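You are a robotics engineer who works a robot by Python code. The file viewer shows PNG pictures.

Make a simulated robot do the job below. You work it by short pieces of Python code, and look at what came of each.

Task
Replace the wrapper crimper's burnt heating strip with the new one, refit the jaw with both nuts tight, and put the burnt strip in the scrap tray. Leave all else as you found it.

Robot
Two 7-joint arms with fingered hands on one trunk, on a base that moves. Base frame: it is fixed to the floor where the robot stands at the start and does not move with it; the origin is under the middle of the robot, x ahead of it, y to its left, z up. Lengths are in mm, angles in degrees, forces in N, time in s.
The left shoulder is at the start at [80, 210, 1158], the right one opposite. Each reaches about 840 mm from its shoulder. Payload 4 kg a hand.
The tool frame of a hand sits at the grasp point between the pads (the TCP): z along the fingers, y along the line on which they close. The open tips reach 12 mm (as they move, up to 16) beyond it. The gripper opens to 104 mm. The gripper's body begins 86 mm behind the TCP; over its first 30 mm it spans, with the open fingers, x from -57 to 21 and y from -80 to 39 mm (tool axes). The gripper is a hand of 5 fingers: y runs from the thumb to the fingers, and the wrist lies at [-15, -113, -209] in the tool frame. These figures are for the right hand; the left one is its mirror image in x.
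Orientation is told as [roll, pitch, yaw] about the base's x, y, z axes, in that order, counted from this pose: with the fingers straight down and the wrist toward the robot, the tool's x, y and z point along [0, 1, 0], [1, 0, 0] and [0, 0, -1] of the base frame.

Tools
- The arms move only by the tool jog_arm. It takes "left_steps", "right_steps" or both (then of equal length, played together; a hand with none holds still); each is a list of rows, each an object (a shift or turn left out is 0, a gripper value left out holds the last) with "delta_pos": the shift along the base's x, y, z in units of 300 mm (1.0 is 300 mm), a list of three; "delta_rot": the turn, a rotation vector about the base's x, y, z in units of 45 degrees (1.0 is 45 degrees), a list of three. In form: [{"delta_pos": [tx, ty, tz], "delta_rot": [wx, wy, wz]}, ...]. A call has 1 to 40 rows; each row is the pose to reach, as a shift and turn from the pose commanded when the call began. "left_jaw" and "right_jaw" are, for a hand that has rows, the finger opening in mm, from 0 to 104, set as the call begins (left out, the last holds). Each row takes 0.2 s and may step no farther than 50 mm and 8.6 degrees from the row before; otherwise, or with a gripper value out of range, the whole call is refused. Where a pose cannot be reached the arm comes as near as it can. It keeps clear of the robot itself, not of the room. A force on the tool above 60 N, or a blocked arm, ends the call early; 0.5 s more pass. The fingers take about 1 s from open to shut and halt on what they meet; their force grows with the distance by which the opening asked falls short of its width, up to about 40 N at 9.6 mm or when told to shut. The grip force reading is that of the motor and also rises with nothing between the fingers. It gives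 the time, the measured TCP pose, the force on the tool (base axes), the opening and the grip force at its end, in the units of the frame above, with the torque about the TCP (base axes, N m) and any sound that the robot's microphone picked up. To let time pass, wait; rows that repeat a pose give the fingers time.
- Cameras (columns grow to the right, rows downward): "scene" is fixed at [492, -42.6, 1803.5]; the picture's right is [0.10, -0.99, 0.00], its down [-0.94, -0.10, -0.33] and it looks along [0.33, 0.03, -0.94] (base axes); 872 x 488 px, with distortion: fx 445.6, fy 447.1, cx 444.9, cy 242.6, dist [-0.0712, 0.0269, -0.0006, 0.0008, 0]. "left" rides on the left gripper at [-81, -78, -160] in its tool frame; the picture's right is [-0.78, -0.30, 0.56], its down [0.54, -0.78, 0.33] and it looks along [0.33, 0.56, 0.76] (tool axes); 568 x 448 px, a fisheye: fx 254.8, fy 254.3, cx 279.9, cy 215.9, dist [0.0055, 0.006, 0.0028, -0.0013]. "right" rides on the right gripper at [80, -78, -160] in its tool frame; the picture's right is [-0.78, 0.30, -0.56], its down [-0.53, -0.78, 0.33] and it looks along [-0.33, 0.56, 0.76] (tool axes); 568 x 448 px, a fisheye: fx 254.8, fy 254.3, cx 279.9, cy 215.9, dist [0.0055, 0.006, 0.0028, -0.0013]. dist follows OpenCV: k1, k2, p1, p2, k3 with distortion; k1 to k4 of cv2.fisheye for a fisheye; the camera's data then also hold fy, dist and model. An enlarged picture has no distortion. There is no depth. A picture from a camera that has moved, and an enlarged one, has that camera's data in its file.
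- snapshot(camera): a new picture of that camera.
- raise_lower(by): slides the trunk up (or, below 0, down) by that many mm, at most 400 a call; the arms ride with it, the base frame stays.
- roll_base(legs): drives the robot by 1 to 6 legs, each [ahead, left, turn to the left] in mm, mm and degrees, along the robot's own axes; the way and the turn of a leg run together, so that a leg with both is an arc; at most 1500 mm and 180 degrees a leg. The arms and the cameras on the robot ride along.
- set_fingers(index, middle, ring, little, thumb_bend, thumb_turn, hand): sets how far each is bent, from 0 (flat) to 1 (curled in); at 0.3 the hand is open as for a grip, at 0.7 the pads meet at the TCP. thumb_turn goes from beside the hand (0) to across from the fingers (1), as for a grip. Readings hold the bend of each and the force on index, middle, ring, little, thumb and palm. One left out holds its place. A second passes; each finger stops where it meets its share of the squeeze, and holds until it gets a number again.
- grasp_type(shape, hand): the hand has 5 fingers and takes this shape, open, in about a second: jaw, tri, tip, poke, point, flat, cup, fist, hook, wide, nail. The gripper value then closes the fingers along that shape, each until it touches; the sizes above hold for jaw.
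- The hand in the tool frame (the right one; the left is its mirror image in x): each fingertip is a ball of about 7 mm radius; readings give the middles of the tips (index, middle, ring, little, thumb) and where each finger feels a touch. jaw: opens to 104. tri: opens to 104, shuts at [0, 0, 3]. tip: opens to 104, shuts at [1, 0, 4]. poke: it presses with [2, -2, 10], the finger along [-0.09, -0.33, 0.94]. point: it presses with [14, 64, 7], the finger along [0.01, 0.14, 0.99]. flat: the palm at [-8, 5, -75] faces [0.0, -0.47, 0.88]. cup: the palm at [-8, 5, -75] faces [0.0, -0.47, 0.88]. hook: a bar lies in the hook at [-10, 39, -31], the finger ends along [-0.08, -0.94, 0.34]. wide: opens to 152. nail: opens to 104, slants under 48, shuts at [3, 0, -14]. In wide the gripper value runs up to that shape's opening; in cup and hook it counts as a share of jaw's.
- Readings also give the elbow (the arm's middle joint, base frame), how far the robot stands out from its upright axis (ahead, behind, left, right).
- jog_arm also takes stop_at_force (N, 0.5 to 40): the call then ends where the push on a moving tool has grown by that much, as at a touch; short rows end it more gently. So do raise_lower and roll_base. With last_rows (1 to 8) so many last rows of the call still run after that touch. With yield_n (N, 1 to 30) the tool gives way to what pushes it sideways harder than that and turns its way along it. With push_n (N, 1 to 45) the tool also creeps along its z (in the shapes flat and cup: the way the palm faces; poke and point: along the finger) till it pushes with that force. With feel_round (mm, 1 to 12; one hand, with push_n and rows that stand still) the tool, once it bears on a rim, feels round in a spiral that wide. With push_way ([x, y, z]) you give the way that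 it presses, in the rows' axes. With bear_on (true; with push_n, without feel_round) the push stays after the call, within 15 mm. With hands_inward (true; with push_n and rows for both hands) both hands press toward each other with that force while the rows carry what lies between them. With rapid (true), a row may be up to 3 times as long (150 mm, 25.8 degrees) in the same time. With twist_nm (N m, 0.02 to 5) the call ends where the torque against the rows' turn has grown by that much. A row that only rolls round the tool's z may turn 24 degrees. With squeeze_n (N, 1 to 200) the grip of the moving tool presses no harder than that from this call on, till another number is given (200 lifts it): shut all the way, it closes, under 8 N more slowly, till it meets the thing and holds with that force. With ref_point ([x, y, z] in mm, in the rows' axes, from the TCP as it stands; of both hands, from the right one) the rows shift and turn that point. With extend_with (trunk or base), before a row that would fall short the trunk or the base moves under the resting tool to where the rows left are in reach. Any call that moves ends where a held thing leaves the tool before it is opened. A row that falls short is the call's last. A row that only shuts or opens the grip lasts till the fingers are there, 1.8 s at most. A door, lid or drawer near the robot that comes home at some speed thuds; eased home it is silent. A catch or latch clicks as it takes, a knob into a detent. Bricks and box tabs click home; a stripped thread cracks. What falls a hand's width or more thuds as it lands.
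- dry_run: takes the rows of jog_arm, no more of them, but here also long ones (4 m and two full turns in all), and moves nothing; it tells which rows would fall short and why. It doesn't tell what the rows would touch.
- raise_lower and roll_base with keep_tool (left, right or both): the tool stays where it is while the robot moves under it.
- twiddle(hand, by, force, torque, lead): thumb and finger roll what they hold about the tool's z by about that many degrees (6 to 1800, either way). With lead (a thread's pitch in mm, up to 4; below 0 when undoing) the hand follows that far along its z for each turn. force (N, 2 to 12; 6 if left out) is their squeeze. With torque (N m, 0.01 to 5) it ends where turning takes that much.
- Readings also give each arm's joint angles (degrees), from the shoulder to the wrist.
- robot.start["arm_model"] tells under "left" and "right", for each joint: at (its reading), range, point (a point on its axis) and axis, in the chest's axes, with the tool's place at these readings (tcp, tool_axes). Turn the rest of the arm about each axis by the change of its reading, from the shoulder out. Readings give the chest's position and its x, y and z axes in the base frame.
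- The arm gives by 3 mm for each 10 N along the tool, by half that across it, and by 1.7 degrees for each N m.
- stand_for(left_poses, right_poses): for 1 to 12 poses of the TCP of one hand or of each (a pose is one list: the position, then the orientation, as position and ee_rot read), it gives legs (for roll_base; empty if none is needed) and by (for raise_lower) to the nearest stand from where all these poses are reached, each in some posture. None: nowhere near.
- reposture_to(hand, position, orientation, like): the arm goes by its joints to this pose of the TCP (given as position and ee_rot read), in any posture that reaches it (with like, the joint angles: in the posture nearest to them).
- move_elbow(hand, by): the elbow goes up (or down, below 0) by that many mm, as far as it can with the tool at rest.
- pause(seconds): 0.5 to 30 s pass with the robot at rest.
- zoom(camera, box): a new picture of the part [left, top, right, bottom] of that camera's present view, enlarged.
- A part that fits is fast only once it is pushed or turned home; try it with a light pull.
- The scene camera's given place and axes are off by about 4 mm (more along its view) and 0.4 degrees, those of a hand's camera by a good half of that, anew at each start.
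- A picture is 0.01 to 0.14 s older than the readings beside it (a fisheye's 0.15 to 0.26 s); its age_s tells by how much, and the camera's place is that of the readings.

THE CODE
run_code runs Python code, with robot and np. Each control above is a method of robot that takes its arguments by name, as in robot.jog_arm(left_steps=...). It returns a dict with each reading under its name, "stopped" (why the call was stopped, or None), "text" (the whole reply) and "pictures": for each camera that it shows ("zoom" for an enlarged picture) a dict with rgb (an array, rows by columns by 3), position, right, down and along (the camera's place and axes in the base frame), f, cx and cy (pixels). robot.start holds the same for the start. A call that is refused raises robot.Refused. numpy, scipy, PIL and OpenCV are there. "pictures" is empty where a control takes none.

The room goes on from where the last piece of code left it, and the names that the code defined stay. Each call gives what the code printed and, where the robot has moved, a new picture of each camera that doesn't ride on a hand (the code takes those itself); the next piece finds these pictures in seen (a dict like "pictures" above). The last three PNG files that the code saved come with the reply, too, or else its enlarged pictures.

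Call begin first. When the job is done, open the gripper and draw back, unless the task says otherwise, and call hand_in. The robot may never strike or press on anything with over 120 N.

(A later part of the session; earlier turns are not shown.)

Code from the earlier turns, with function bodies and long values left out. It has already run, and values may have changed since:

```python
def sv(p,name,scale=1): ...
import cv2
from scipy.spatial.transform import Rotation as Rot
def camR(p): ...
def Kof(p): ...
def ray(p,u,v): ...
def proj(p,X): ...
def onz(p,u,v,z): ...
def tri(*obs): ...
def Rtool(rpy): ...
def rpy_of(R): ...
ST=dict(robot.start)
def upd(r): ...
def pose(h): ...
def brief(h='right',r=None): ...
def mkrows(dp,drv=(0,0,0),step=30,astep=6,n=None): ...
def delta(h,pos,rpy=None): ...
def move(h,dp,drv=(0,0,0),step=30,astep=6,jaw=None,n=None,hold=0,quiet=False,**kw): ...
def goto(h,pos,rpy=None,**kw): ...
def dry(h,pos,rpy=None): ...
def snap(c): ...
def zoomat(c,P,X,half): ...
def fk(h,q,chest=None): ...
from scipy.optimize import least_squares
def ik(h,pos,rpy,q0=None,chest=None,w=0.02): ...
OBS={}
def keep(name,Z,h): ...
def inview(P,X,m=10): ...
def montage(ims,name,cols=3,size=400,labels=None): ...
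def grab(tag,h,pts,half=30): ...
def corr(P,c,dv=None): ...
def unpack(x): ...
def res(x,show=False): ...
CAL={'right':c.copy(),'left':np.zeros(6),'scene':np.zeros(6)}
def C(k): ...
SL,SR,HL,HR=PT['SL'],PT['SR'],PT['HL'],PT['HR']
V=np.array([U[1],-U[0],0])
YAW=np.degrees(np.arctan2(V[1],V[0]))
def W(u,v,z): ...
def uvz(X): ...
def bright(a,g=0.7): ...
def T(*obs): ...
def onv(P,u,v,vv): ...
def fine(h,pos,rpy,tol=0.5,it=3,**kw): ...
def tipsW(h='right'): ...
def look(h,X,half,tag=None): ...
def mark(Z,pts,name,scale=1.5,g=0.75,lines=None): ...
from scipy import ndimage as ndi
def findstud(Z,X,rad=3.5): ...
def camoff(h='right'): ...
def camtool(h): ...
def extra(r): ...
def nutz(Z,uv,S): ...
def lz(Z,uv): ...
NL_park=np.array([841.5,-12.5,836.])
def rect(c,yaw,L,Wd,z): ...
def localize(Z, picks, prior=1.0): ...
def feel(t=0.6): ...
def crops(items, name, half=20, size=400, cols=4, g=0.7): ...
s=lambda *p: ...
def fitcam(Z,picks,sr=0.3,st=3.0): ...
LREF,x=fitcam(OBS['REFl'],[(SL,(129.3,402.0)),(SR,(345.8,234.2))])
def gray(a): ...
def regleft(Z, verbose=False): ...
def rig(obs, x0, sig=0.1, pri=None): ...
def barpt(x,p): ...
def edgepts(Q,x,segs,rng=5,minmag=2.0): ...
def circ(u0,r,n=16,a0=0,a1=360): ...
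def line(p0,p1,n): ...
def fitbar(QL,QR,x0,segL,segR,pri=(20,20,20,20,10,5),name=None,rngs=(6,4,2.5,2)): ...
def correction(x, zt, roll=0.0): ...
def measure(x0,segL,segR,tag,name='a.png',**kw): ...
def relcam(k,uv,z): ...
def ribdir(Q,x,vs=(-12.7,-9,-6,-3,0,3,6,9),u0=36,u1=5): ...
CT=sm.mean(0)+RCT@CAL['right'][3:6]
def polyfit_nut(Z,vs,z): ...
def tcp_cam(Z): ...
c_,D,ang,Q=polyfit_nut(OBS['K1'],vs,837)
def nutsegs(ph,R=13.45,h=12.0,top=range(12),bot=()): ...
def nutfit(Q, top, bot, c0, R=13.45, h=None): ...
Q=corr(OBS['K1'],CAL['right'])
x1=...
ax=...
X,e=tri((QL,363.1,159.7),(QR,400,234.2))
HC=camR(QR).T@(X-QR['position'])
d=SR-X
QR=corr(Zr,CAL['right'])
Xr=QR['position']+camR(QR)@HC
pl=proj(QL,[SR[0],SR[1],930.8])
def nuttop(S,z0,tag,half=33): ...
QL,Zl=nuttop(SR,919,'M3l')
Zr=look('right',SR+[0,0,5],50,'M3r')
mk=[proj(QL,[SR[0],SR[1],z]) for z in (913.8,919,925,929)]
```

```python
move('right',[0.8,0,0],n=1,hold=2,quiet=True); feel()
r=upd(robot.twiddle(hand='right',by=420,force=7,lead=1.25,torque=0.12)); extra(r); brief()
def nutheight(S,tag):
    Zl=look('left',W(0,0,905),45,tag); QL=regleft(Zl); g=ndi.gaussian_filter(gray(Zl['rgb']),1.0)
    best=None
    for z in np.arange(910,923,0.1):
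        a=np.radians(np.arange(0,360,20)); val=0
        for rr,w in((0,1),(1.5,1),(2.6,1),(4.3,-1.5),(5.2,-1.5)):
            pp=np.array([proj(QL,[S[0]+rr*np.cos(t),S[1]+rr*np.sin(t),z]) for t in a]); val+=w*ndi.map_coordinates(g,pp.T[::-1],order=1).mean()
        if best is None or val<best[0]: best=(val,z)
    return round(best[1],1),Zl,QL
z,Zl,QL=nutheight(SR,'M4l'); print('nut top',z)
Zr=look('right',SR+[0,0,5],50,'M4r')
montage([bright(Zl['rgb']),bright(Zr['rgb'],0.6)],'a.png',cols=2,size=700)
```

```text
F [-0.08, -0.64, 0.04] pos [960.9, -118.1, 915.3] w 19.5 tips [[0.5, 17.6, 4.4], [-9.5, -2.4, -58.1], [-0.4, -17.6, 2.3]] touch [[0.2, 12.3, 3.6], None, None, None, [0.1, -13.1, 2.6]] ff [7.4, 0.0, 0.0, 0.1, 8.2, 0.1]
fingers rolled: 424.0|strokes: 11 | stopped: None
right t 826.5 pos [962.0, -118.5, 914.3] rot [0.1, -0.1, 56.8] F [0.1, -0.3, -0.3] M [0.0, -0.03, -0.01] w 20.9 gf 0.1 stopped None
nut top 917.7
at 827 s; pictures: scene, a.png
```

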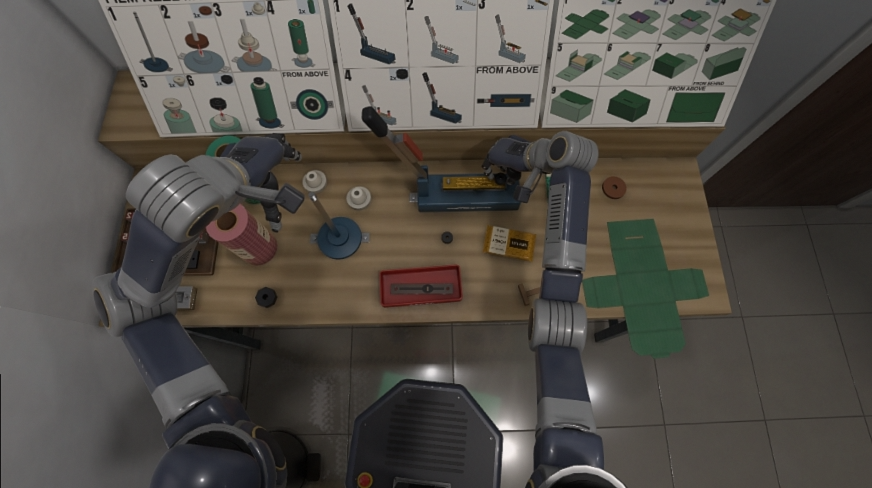

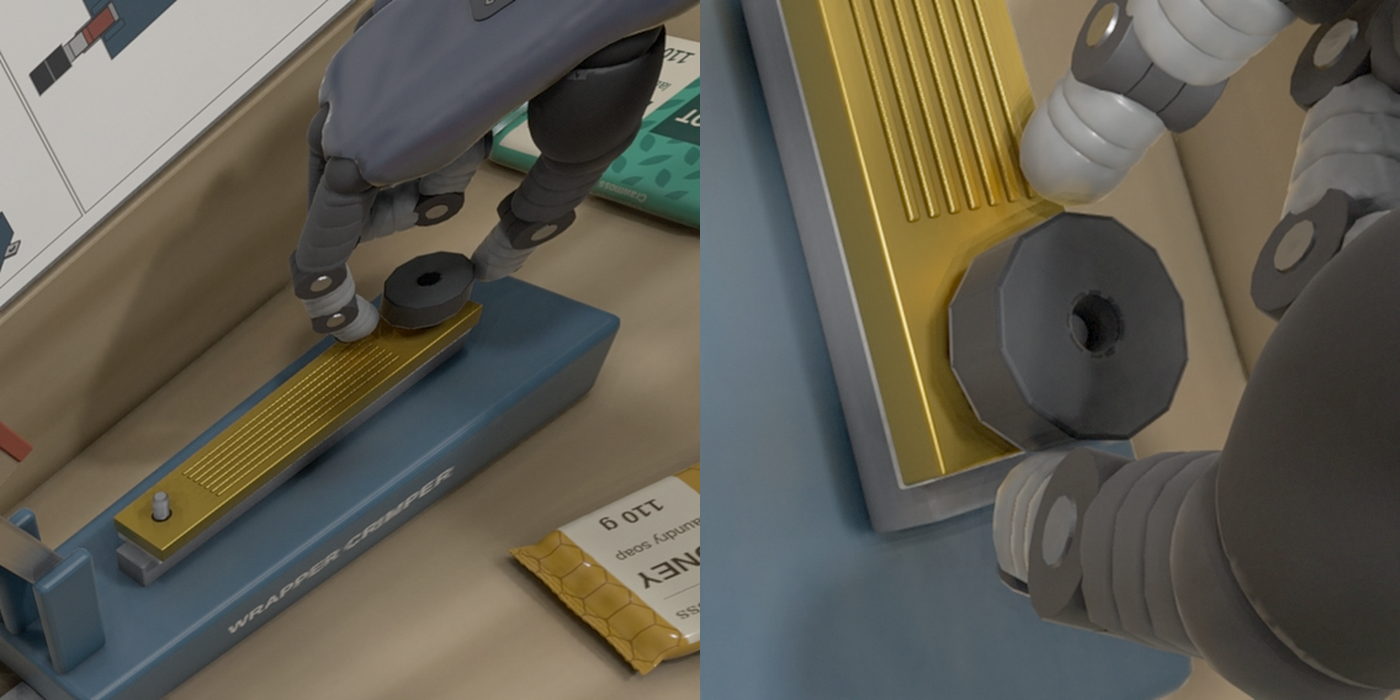

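```python
for i in range(4):
    r=upd(robot.twiddle(hand='right',by=480,force=7,lead=1.25,torque=0.12)); extra(r); brief()
    z,Zl,QL=nutheight(SR,'M4l'); print('nut top',z)
    if r['stopped'] or z<914.6: break
Zr=look('right',SR+[0,0,5],50,'M5r')
montage([bright(Zl['rgb']),bright(Zr['rgb'],0.6)],'a.png',cols=2,size=700)
```

```text
fingers rolled: 480.0|strokes: 12 | stopped: None
right t 852.9 pos [962.3, -118.3, 913.4] rot [0.1, -0.1, 56.8] F [0.7, 0.5, -0.5] M [0.0, 0.01, 0.02] w 28.9 gf 0.1 stopped None
nut top 916.1
fingers rolled: 273.0|strokes: 8|stopped: the twist at the wrist rose to the torque asked for | stopped: the twist at the wrist rose to the torque asked for
right t 885.0 pos [962.2, -118.8, 911.7] rot [0.7, -0.1, 9.4] F [-1.3, 0.2, 0.2] M [0.02, 0.01, -0.02] w 34.5 gf 0.1 stopped the twist at the wrist rose to the torque asked for
nut top 915.6
at 885 s; pictures: scene, a.png
```

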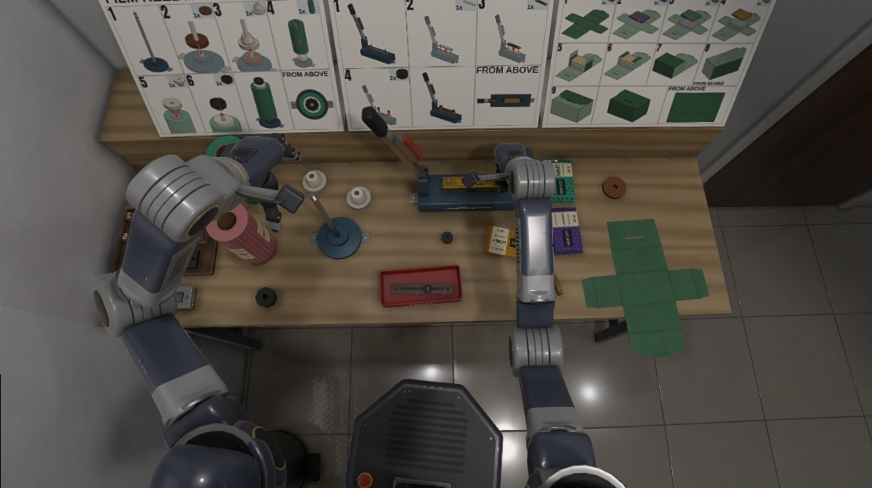

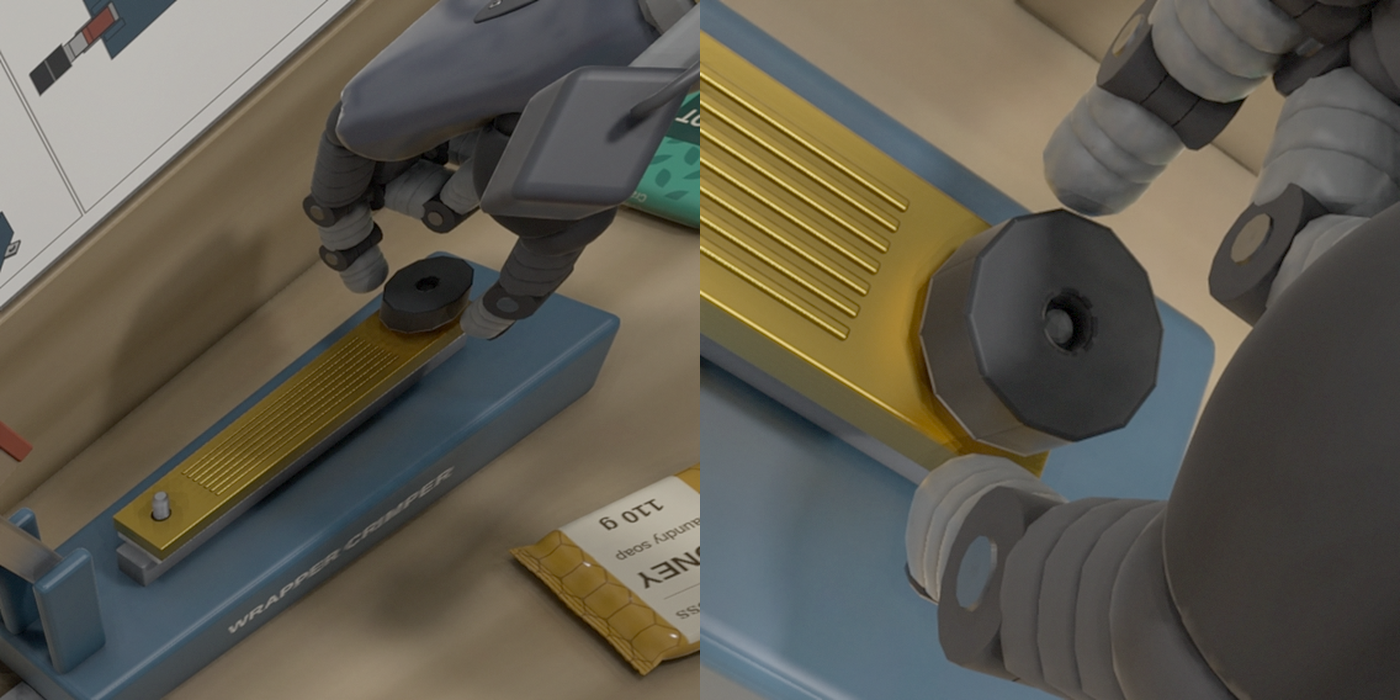

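```python
def regcrop(Z,X,half=40,size=560):
    Q=regleft(Z,True); uv=proj(Q,X); k=Z['f']/LREF['f']; sc=size/(2*half)/k
    M=np.array([[sc,0,size/2-sc*uv[0]],[0,sc,size/2-sc*uv[1]]])
    a=cv2.warpAffine(bright(Z['rgb'],0.55),M,(size,size),flags=cv2.INTER_CUBIC); c=size//2; a[c,c-8:c+9]=[0,255,0]; a[c-8:c+9,c]=[0,255,0]; return a
Xn=np.array([SR[0],SR[1],913.8])
Zz=look('right',SR,24,'M5z')
montage([regcrop(OBS['L1'],Xn),regcrop(OBS['M4l'],Xn),bright(OBS['V7_SR']['rgb'],0.55),bright(Zz['rgb'],0.55)],'a.png',cols=2,size=568)
```

```text
reg 7 [-1.65 -0.99] [1.09 1.72]
reg 8 [0.17 0.03] [0.46 1.  ]
at 885 s; pictures: a.png
```

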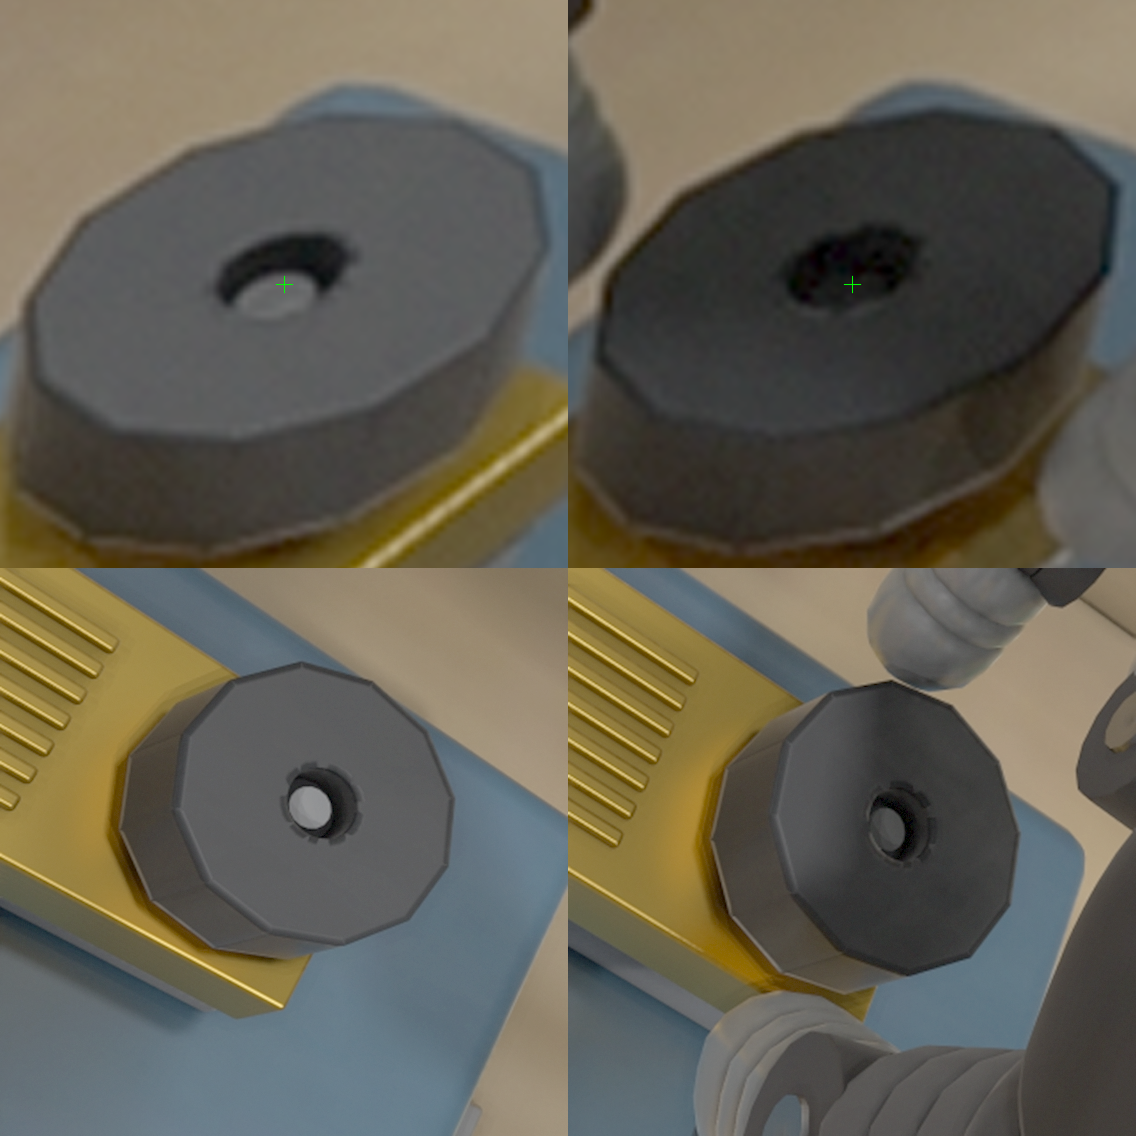

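```python
move('right',[0,0,0],n=1,hold=2,jaw=42,quiet=True)
move('right',[0,0,35],step=7,quiet=True)
goto('right',[850,-30,945],[0,0,YAW],step=18,quiet=True)
goto('right',[843,-12,880],[0,0,YAW],step=14,quiet=True)
goto('right',[843,-12,858],[0,0,YAW],step=8,hold=3)
Z=look('right',NL_park,40,'K5'); mark(Z,[NL_park],'a.png',g=0.55)
print(ST['right_fingertips'])
```

```text
right t 892.9 pos [843.5, -12.6, 859.3] rot [0.1, 0.3, 7.3] F [0.2, 0.0, -0.1] M [0.0, -0.01, 0.02] w 41.4 gf 0.1 stopped None
[[0.1, 27.8, 3.9], [-8.2, -2.8, -46.4], [-25.3, -7.5, -55.4], [-36.4, -8.2, -62.4], [-1.4, -28.1, 2.7]]
at 893 s; pictures: scene, a.png
```

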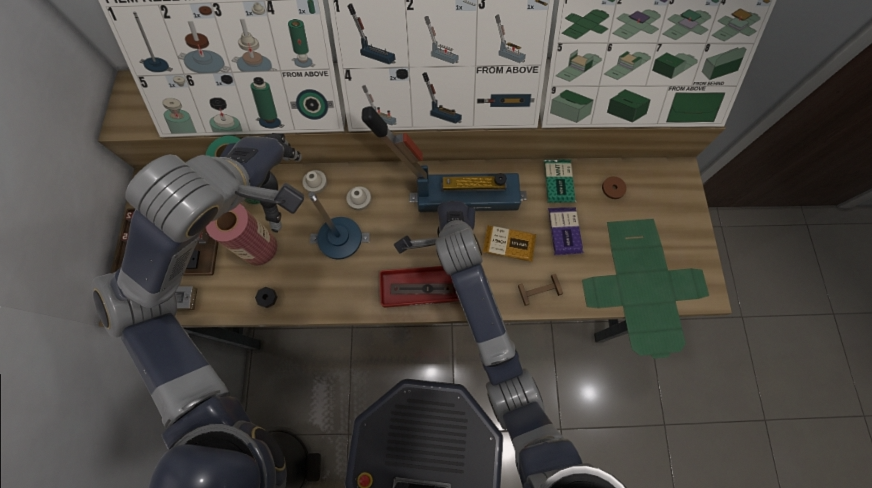

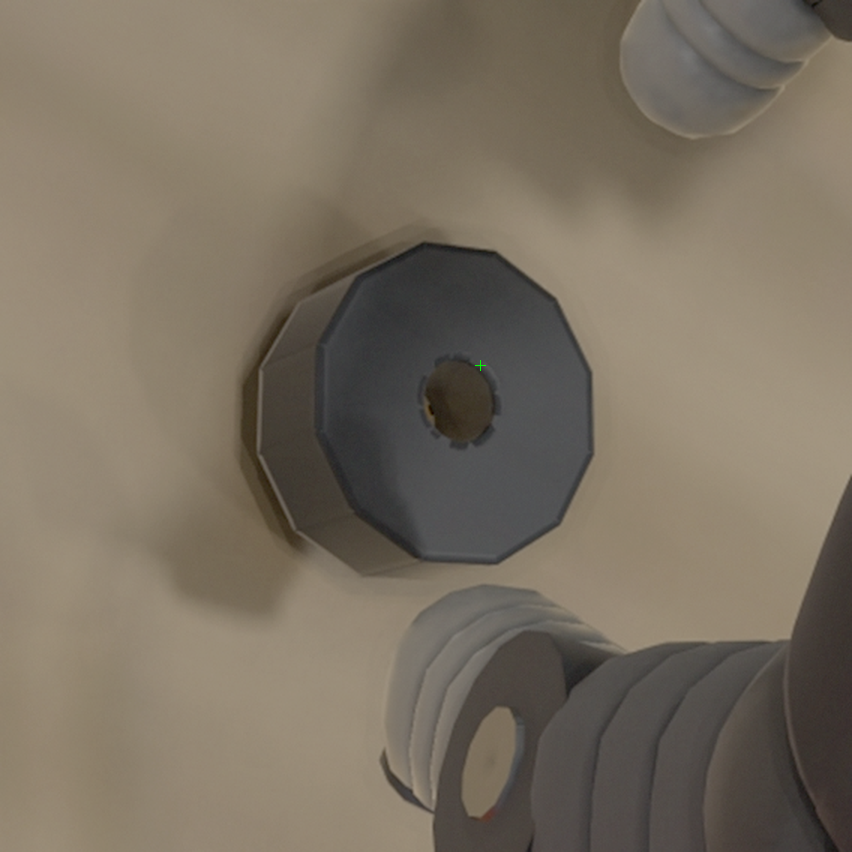

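```python
vs=[s(*p) for p in [(424,243),(496,252),(555,298),(592,371),(594,453),(561,524),(498,563),(420,560),(355,514),(318,434),(319,347),(359,275)]]
c_,D,ang,Q=polyfit_nut(OBS['K5'],vs,837); tc=tcp_cam(OBS['K5']); print(c_,D,ang,tc)
yw=(ang+15-YAW+15)%30-15; print('yaw change',yw)
d=c_+1.8*V-tc; d[2]=0; zt=(tc[2]+ST['right_position'][2]+858)/3
move('right',d+[0,0,-10],[0,0,yw],step=4,astep=4,hold=1,quiet=True)
move('right',[0,0,834.6-(zt-10)],step=2,hold=2,stop_at_force=3)
move('right',[0,0,0],n=1,hold=8,jaw=0,squeeze_n=8); feel()
Z=look('right',c_,40,'K6'); mark(Z,[c_],'b.png',scale=1)
move('right',[0,0,12],step=3,hold=2); r=feel()
if r['right_grip_force']>5 and 17<r['right_gripper_width']<25:
    move('right',[0,0,40],step=10,quiet=True)
    goto('right',[870,-20,950],[0,0,25],step=12,astep=4,quiet=True)
    goto('right',[SL[0]+1,SL[1]-3,951],[0,0,52],step=10,astep=4,hold=3,stop_at_force=4); feel()
    Zr=look('right',SL+[0,0,22],50,'O1r'); Zl=look('left',W(0,0,905),45,'O1l')
    montage([bright(Zl['rgb']),bright(Zr['rgb'],0.6)],'a.png',cols=2,size=852)
```

```text
[837.38 -11.99 837.  ] 26.626235079188792 -14.156077159948326 [842.82 -13.3  857.9 ]
yaw change -6.459935330147491
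right t 895.9 pos [838.1, -11.5, 833.2] rot [-0.1, 0.6, 0.9] F [0.3, -0.5, -0.6] M [-0.01, -0.02, 0.0] w 41.4 gf 0.0 stopped None
right t 898.7 pos [838.1, -11.4, 833.3] rot [0.0, 0.6, 0.9] F [-1.1, -0.5, 0.0] M [-0.02, -0.01, 0.03] w 22.3 gf 7.9 stopped None
F [0.24, -0.51, -0.17] pos [838.1, -11.4, 833.3] w 22.3 tips [[0.2, 18.1, 4.3], [-7.3, -1.9, -59.4], [-0.1, -19.0, 3.1]] touch [[0.0, 13.1, 4.0], None, None, None, [-0.5, -12.9, 2.9]] ff [6.9, 0.0, 0.1, 0.0, 6.8, 0.0]
right t 900.6 pos [839.0, -10.7, 845.7] rot [0.0, 0.5, 0.9] F [0.3, -0.3, -0.3] M [-0.02, -0.01, -0.02] w 22.3 gf 8.6 stopped None
F [-0.38, -0.19, -0.07] pos [838.9, -10.8, 845.5] w 22.3 tips [[0.2, 18.1, 4.3], [-7.3, -1.9, -59.4], [-0.1, -19.0, 3.1]] touch [[-0.3, 13.0, 4.2], None, None, None, [0.3, -12.4, 2.9]] ff [6.9, 0.0, 0.0, 0.1, 6.9, 0.0]
right t 908.3 pos [949.1, -6.0, 950.7] rot [-0.2, 0.3, 51.4] F [0.3, -0.4, 0.4] M [0.02, -0.02, -0.02] w 22.3 gf 7.9 stopped None
F [0.24, 0.0, -0.1] pos [949.1, -6.1, 950.8] w 22.3 tips [[0.2, 18.1, 4.3], [-7.3, -1.9, -59.4], [-0.5, -17.8, 2.6]] touch [[-0.3, 13.8, 3.8], None, None, None, [0.8, -12.1, 2.6]] ff [7.4, 0.0, 0.0, 0.0, 7.3, 0.0]
at 909 s; pictures: scene, b.png, a.png
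```

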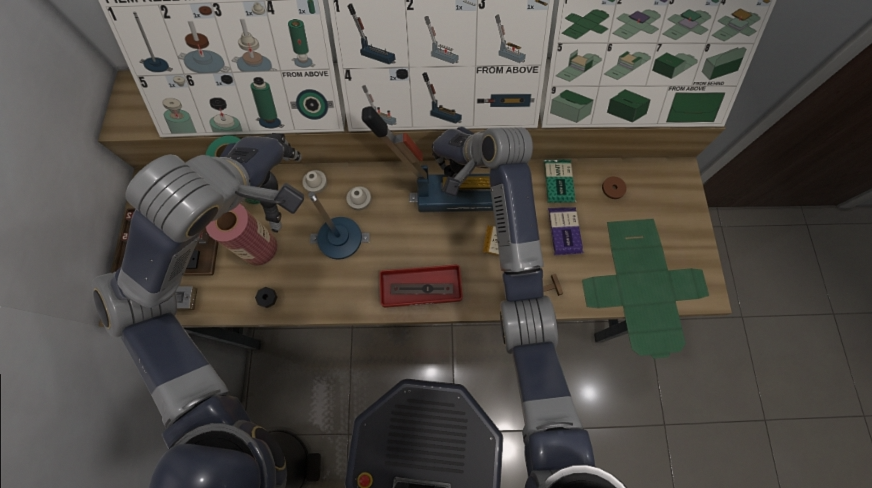

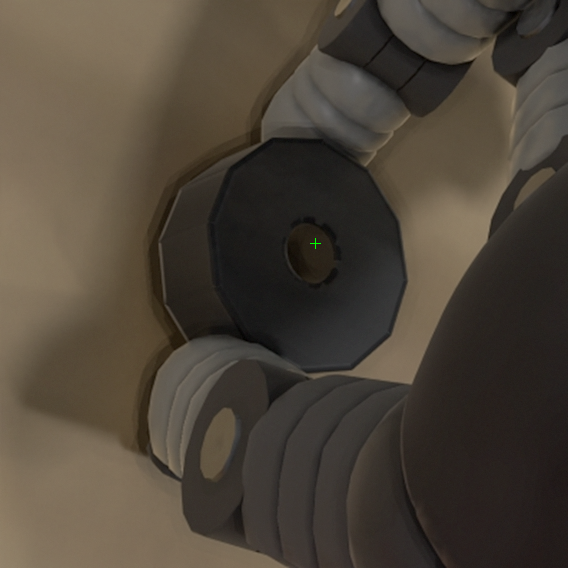

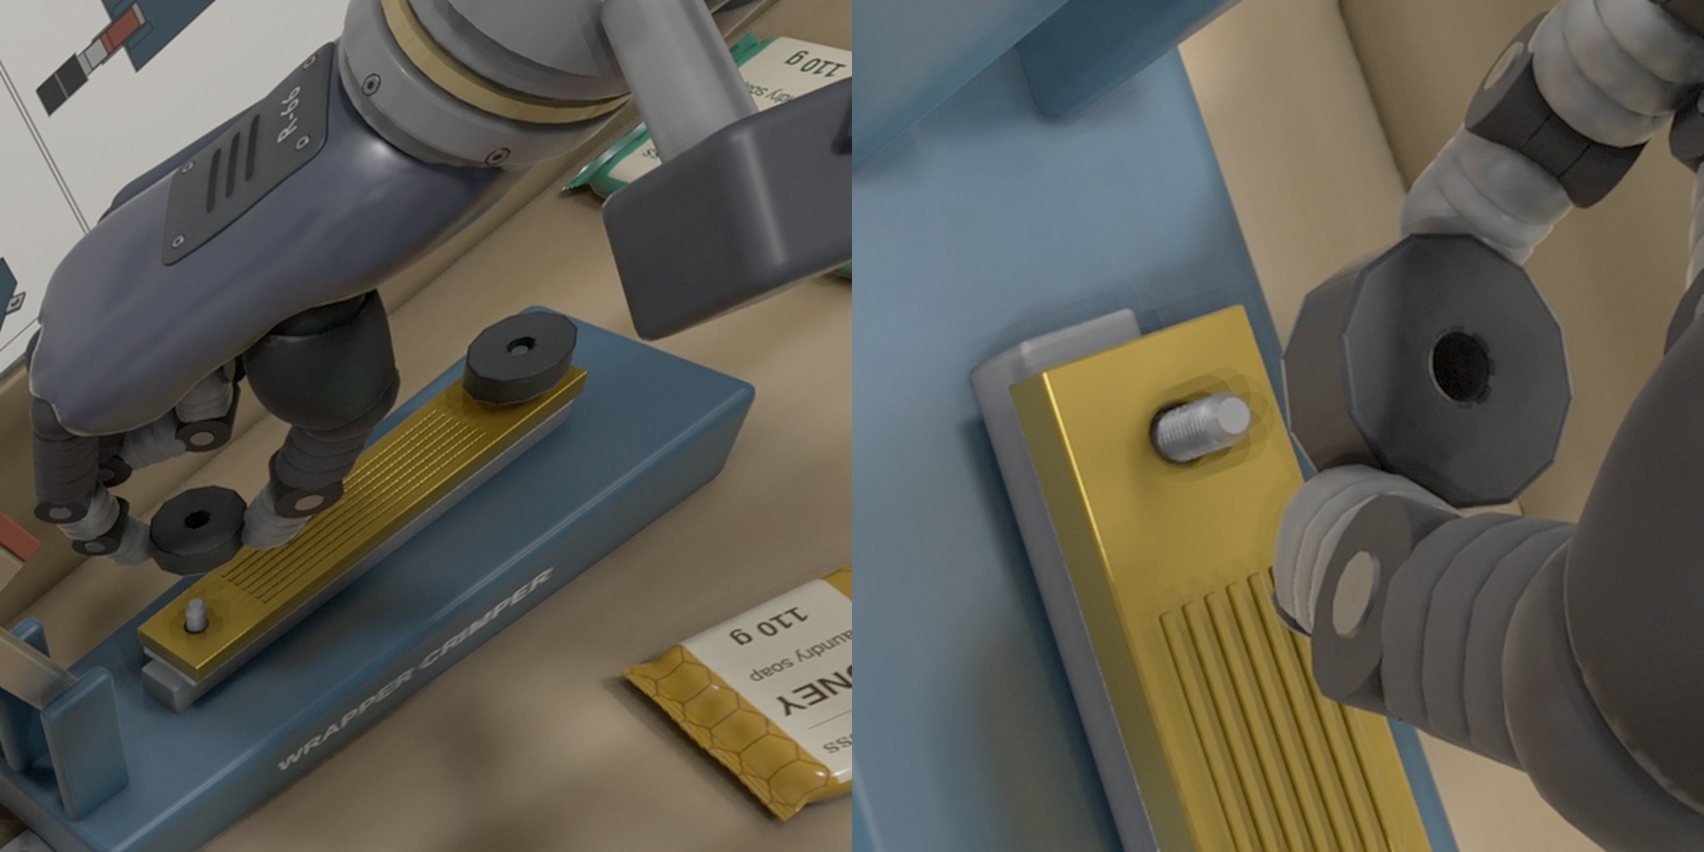

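```python
QL=regleft(OBS['O1l'],True); QR,t=localize(OBS['O1r'],[(SL,s(381,414))]); print(t)
pl=s(197,519.5); pr=s(608.5,366)
X,e=tri((QL,*pl),(QR,*pr)); print(X-SL,e,'in tool',Rtool(OBS['O1r']['te']).T@(X-QR['position'])+CT)
it=[('O1l',pl),('O1r',pr),('O1r',s(381,414))]
HC=camR(QR).T@(X-QR['position'])
d=SL-X; move('right',[d[0]*0.3,d[1]*0.3,-10],step=3,quiet=True,stop_at_force=3)
move('right',[d[0]*0.7+0.3,d[1]*0.7,930.8-X[2]+10],step=3,hold=4,stop_at_force=2.5)
Zr=look('right',SL+[0,0,10],50,'O2r'); Zl=look('left',W(0,0,905),45,'O2l')
QL=regleft(Zl,True); QR=corr(Zr,CAL['right']); Xr=QR['position']+camR(QR)@HC; print('by right cam pose',Xr-SL)
pl=proj(QL,[SL[0],SL[1],930.8]); print(pl)
crops(it+[('O2l',pl)],'b.png',half=33,cols=4)
montage([bright(Zl['rgb']),bright(Zr['rgb'],0.6)],'a.png',cols=2,size=852)
```

```text
reg 5 [0.84 0.07] [0.34 0.14]
[-1.01  0.91 -0.51]
[ 1.58 -3.04 41.4 ] [0.2 0.2] in tool [-0.58 -2.64 -3.65]
right t 912.2 pos [946.2, -4.8, 927.8] rot [-0.2, 0.3, 51.4] F [-0.2, -0.2, 0.1] M [-0.03, 0.02, 0.02] w 22.4 gf 7.8 stopped None
reg 7 [0.36 0.04] [1.59 1.43]
by right cam pose [ 0.75 -0.91 20.18]
[128.5  380.86]
at 912 s; pictures: scene, b.png, a.png
```

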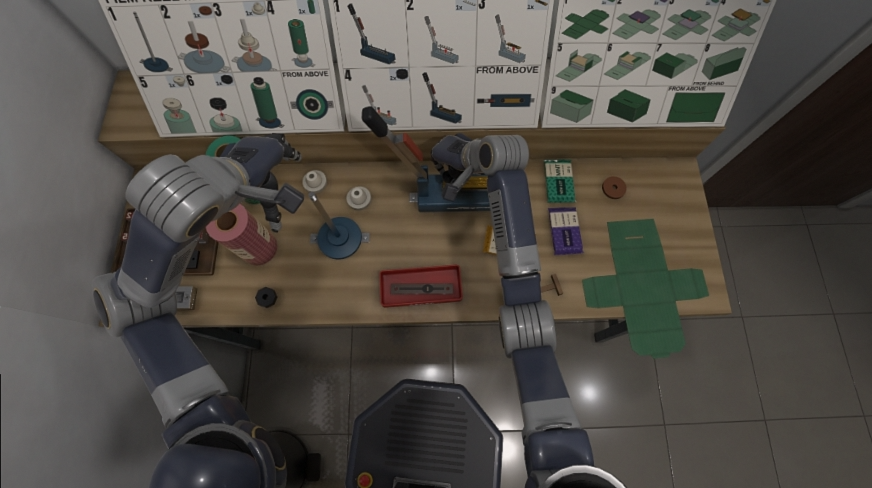

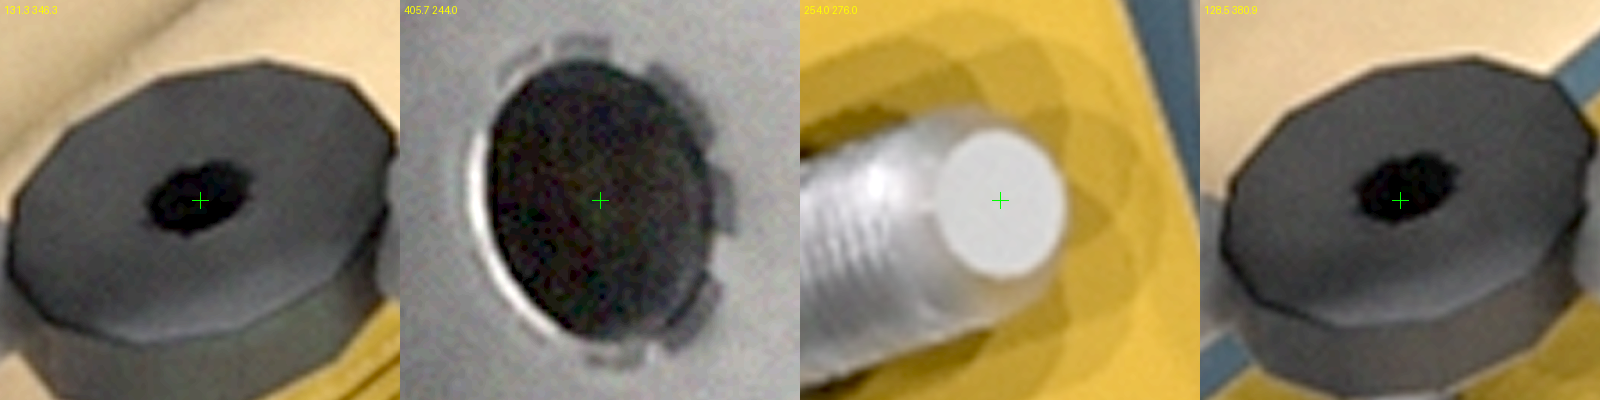

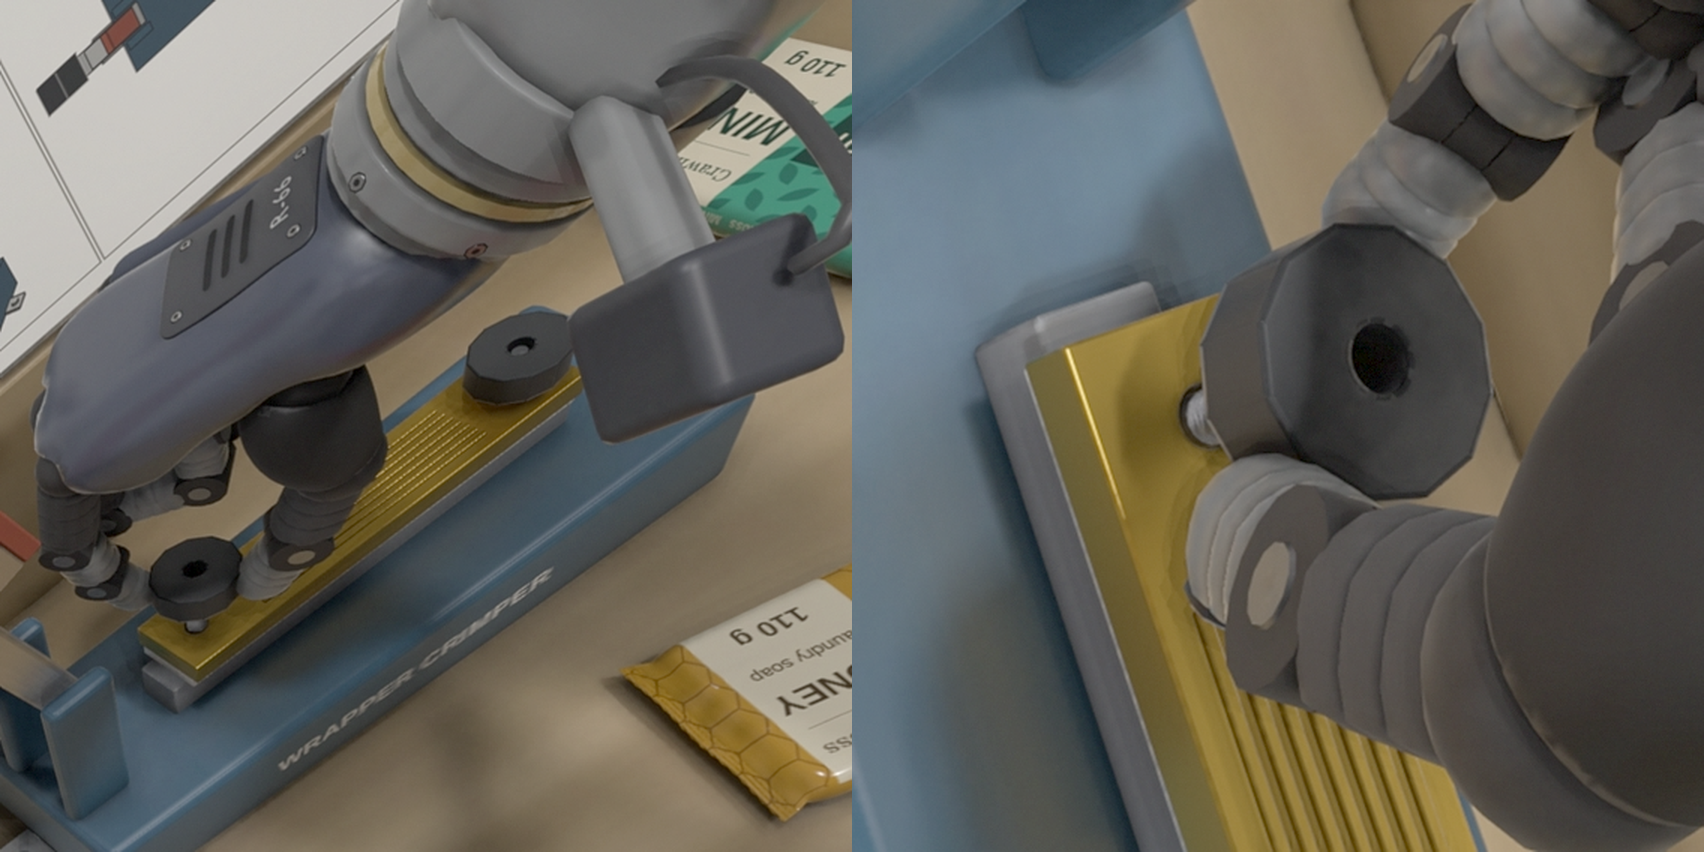

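```python
move('right',[-0.1,0.5,0],n=1,hold=1,quiet=True)
r=move('right',[0,0,-17],step=0.7,stop_at_force=2.5); feel()
z,Zl,QL=nutheight(SL,'O3l'); print('nut top',z)
Zr=look('right',SL+[0,0,5],50,'O3r')
montage([bright(Zl['rgb']),bright(Zr['rgb'],0.6)],'a.png',cols=2,size=700)
```

```text
right t 918.0 pos [946.8, -2.8, 914.9] rot [-0.2, 0.3, 51.4] F [1.9, -1.9, 1.4] M [0.0, 0.02, 0.02] w 21.0 gf 8.0 stopped stopped in row 23 (right hand): the force on the tool changed by as much as was asked; the commanded pose now lies on the row's line, as far along as the tool got
F [1.09, -2.18, 1.16] pos [946.8, -2.8, 914.9] w 21.0 tips [[-0.2, 16.9, 3.7], [-7.3, -1.9, -59.4], [-1.6, -18.7, 3.4]] touch [[-0.7, 13.5, 3.9], None, None, None, [-0.1, -12.9, 3.0]] ff [6.5, 0.0, 0.0, 0.0, 7.5, 0.0]
nut top 919.2
at 919 s; pictures: scene, a.png
```

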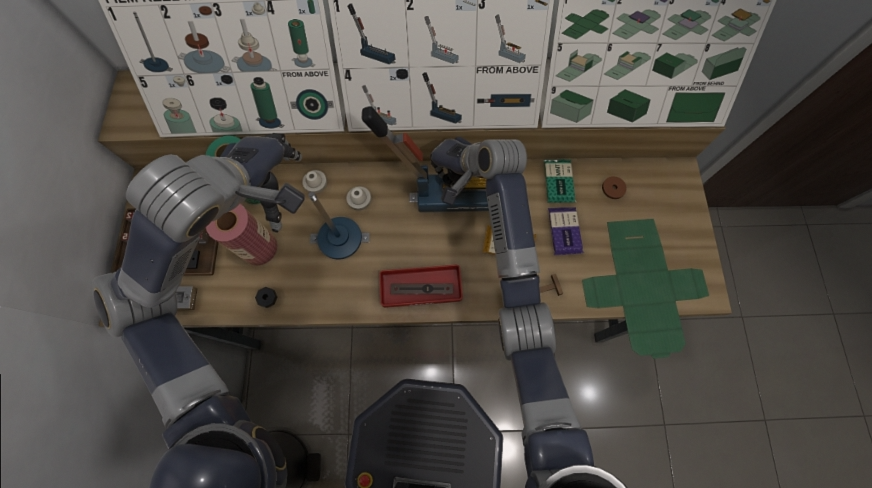

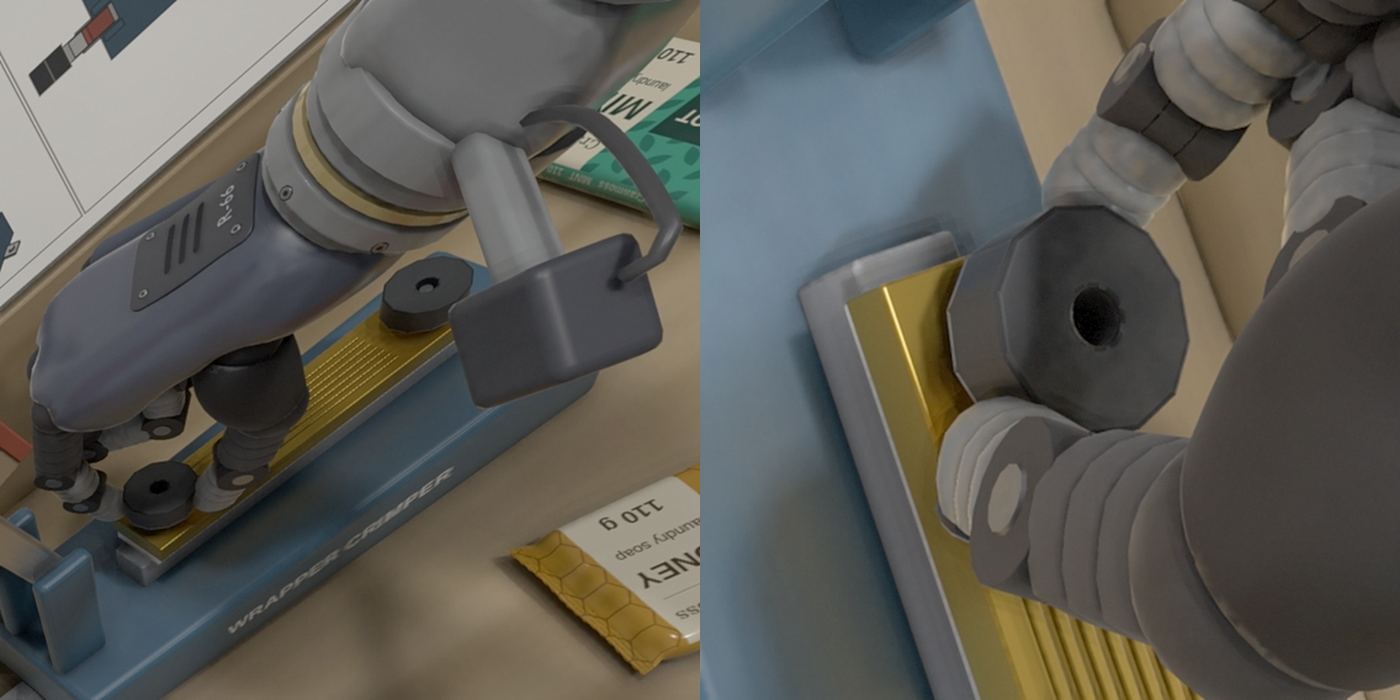

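```python
move('right',[0.4,-0.8,0],n=1,hold=2,quiet=True); feel()
move('right',[0,0,0],[0,0,8],astep=2,hold=2,stop_at_force=4); feel()
for i in range(4):
    r=upd(robot.twiddle(hand='right',by=440,force=7,lead=1.25,torque=0.12)); extra(r); brief()
    z,Zl,QL=nutheight(SL,'O4l'); print('nut top',z)
    if r['stopped'] or z<914.6 or pose('right')[1][2]<55 or (i==0 and z>918.6): break
Zr=look('right',SL+[0,0,5],50,'O4r')
montage([bright(Zl['rgb']),bright(Zr['rgb'],0.6)],'a.png',cols=2,size=700)
```

```text
F [0.31, -0.65, 1.95] pos [947.1, -3.1, 914.8] w 20.9 tips [[0.3, 18.3, 3.9], [-7.3, -1.9, -59.4], [-0.7, -18.5, 3.4]] touch [[-0.5, 13.9, 4.0], None, None, None, [0.0, -13.2, 2.8]] ff [6.9, 0.1, 0.1, 0.0, 7.4, 0.0]
right t 921.3 pos [947.6, -4.1, 914.9] rot [0.1, 0.3, 59.5] F [2.0, -0.1, 1.7] M [-0.02, 0.02, 0.0] w 20.7 gf 8.3 stopped None
F [1.79, 0.26, 1.78] pos [947.6, -4.1, 914.8] w 20.7 tips [[0.3, 18.3, 3.9], [-7.3, -1.9, -59.4], [2.0, -18.6, 3.1]] touch [[0.1, 14.0, 3.9], None, None, None, [0.7, -13.4, 2.6]] ff [8.5, 0.1, 0.1, 0.0, 6.9, 0.0]
fingers rolled: 437.0|strokes: 11 | stopped: None
right t 944.4 pos [948.0, -4.4, 912.6] rot [0.1, 0.3, 59.3] F [-0.1, -1.1, -0.6] M [-0.01, 0.0, 0.01] w 27.9 gf 0.1 stopped None
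nut top 917.1
fingers rolled: 439.0|strokes: 11 | stopped: None
right t 968.8 pos [947.8, -3.1, 912.1] rot [0.0, 0.4, 59.9] F [0.5, 0.1, 0.4] M [0.01, -0.02, -0.04] w 27.3 gf 0.2 stopped None
nut top 915.9
fingers rolled: 311.0|strokes: 10|stopped: the twist at the wrist rose to the torque asked for | stopped: the twist at the wrist rose to the torque asked for
right t 1010.3 pos [947.3, 1.0, 893.3] rot [0.7, 0.4, -25.9] F [0.7, 0.6, -1.1] M [0.0, -0.02, 0.02] w 34.2 gf 0.1 stopped the twist at the wrist rose to the torque asked for
nut top 921.6
at 1010 s; pictures: scene, a.png
```

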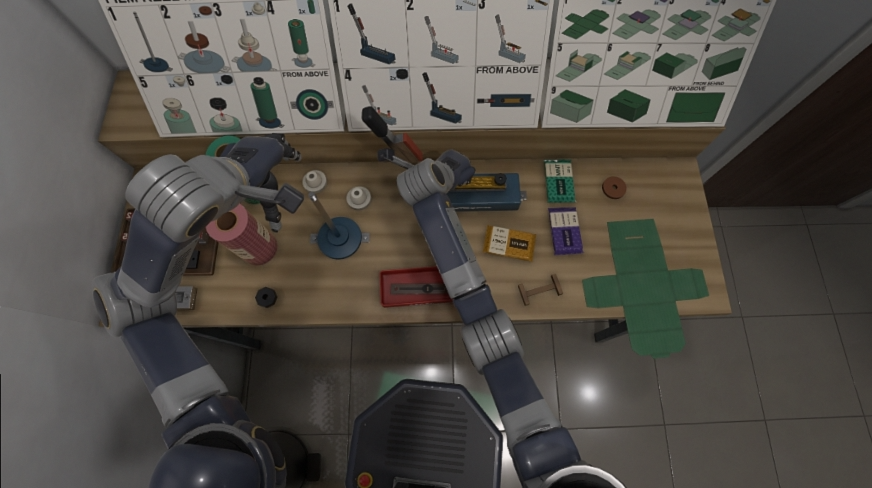

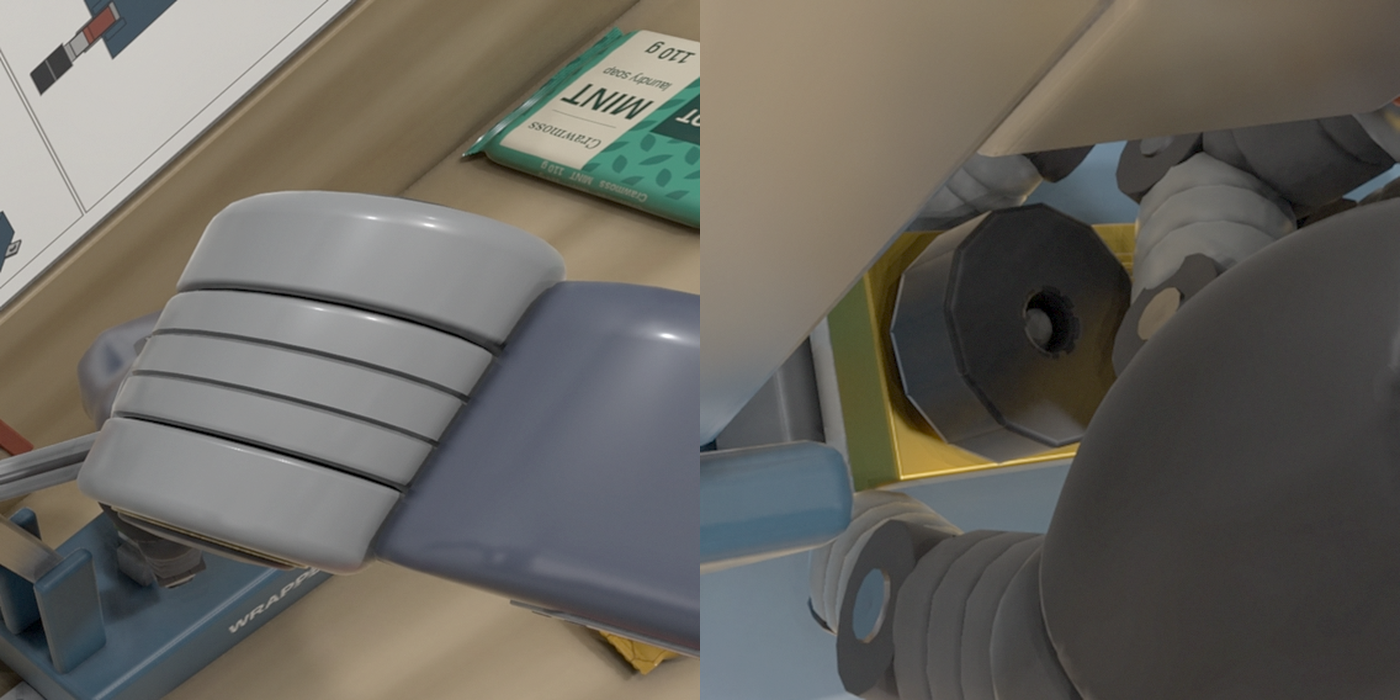

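```python
print(r['text'][-400:])
P=snap('scene'); P['hand']='scene'; Z=robot.zoom(camera='scene',box=[350,100,550,230])['pictures']['zoom']; sv(Z,'c.png')
r=move('right',[0,0,0],[0,0,33],astep=2,stop_at_force=3,jaw=40)
if not r['stopped']:
    move('right',[0,-3,45],step=4,stop_at_force=3)
    goto('right',W(-75,-55,960),[0,0,YAW],step=14,hold=2)
Z=robot.zoom(camera='scene',box=[350,100,550,230])['pictures']['zoom']; sv(Z,'b.png')
Zr=look('right',W(0,0,890),88,'D3'); Zl=look('left',W(0,0,905),45,'D3l')
montage([bright(Zl['rgb']),bright(Zr['rgb'])],'a.png',cols=2,size=800)
```

```text
-22.0, -81.8, 55.3]
right_elbow: [590.8, -114.0, 1014.2]
trunk travel left (down, up): [-570.0, 270.0]
robot x, y, heading: [285.4, 5.2, -0.1]
stands out: [711.0, 270.0, 505.0, 294.0]
chest position: [290.7, 1.9, 1194.4]
chest axes: [[1.0, 0.0015, -0.0032], [-0.0015, 1.0, -0.0012], [0.0032, 0.0012, 1.0]]
fingers rolled: 311.0
strokes: 10
stopped: the twist at the wrist rose to the torque asked for
right t 1014.1 pos [947.3, -1.0, 895.5] rot [0.8, 0.5, 6.7] F [0.2, -0.2, -0.1] M [0.0, 0.01, 0.01] w 39.7 gf 0.0 stopped None
right t 1016.9 pos [946.7, -2.4, 938.7] rot [0.8, 0.5, 6.7] F [-0.4, -0.3, 0.5] M [0.03, -0.02, -0.01] w 39.7 gf 0.1 stopped None
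right t 1019.6 pos [909.6, -143.5, 960.9] rot [0.2, -0.2, 7.7] F [0.0, -0.1, -0.6] M [-0.04, 0.0, -0.02] w 39.7 gf 0.1 stopped None
at 1020 s; pictures: scene, c.png, b.png, a.png
```

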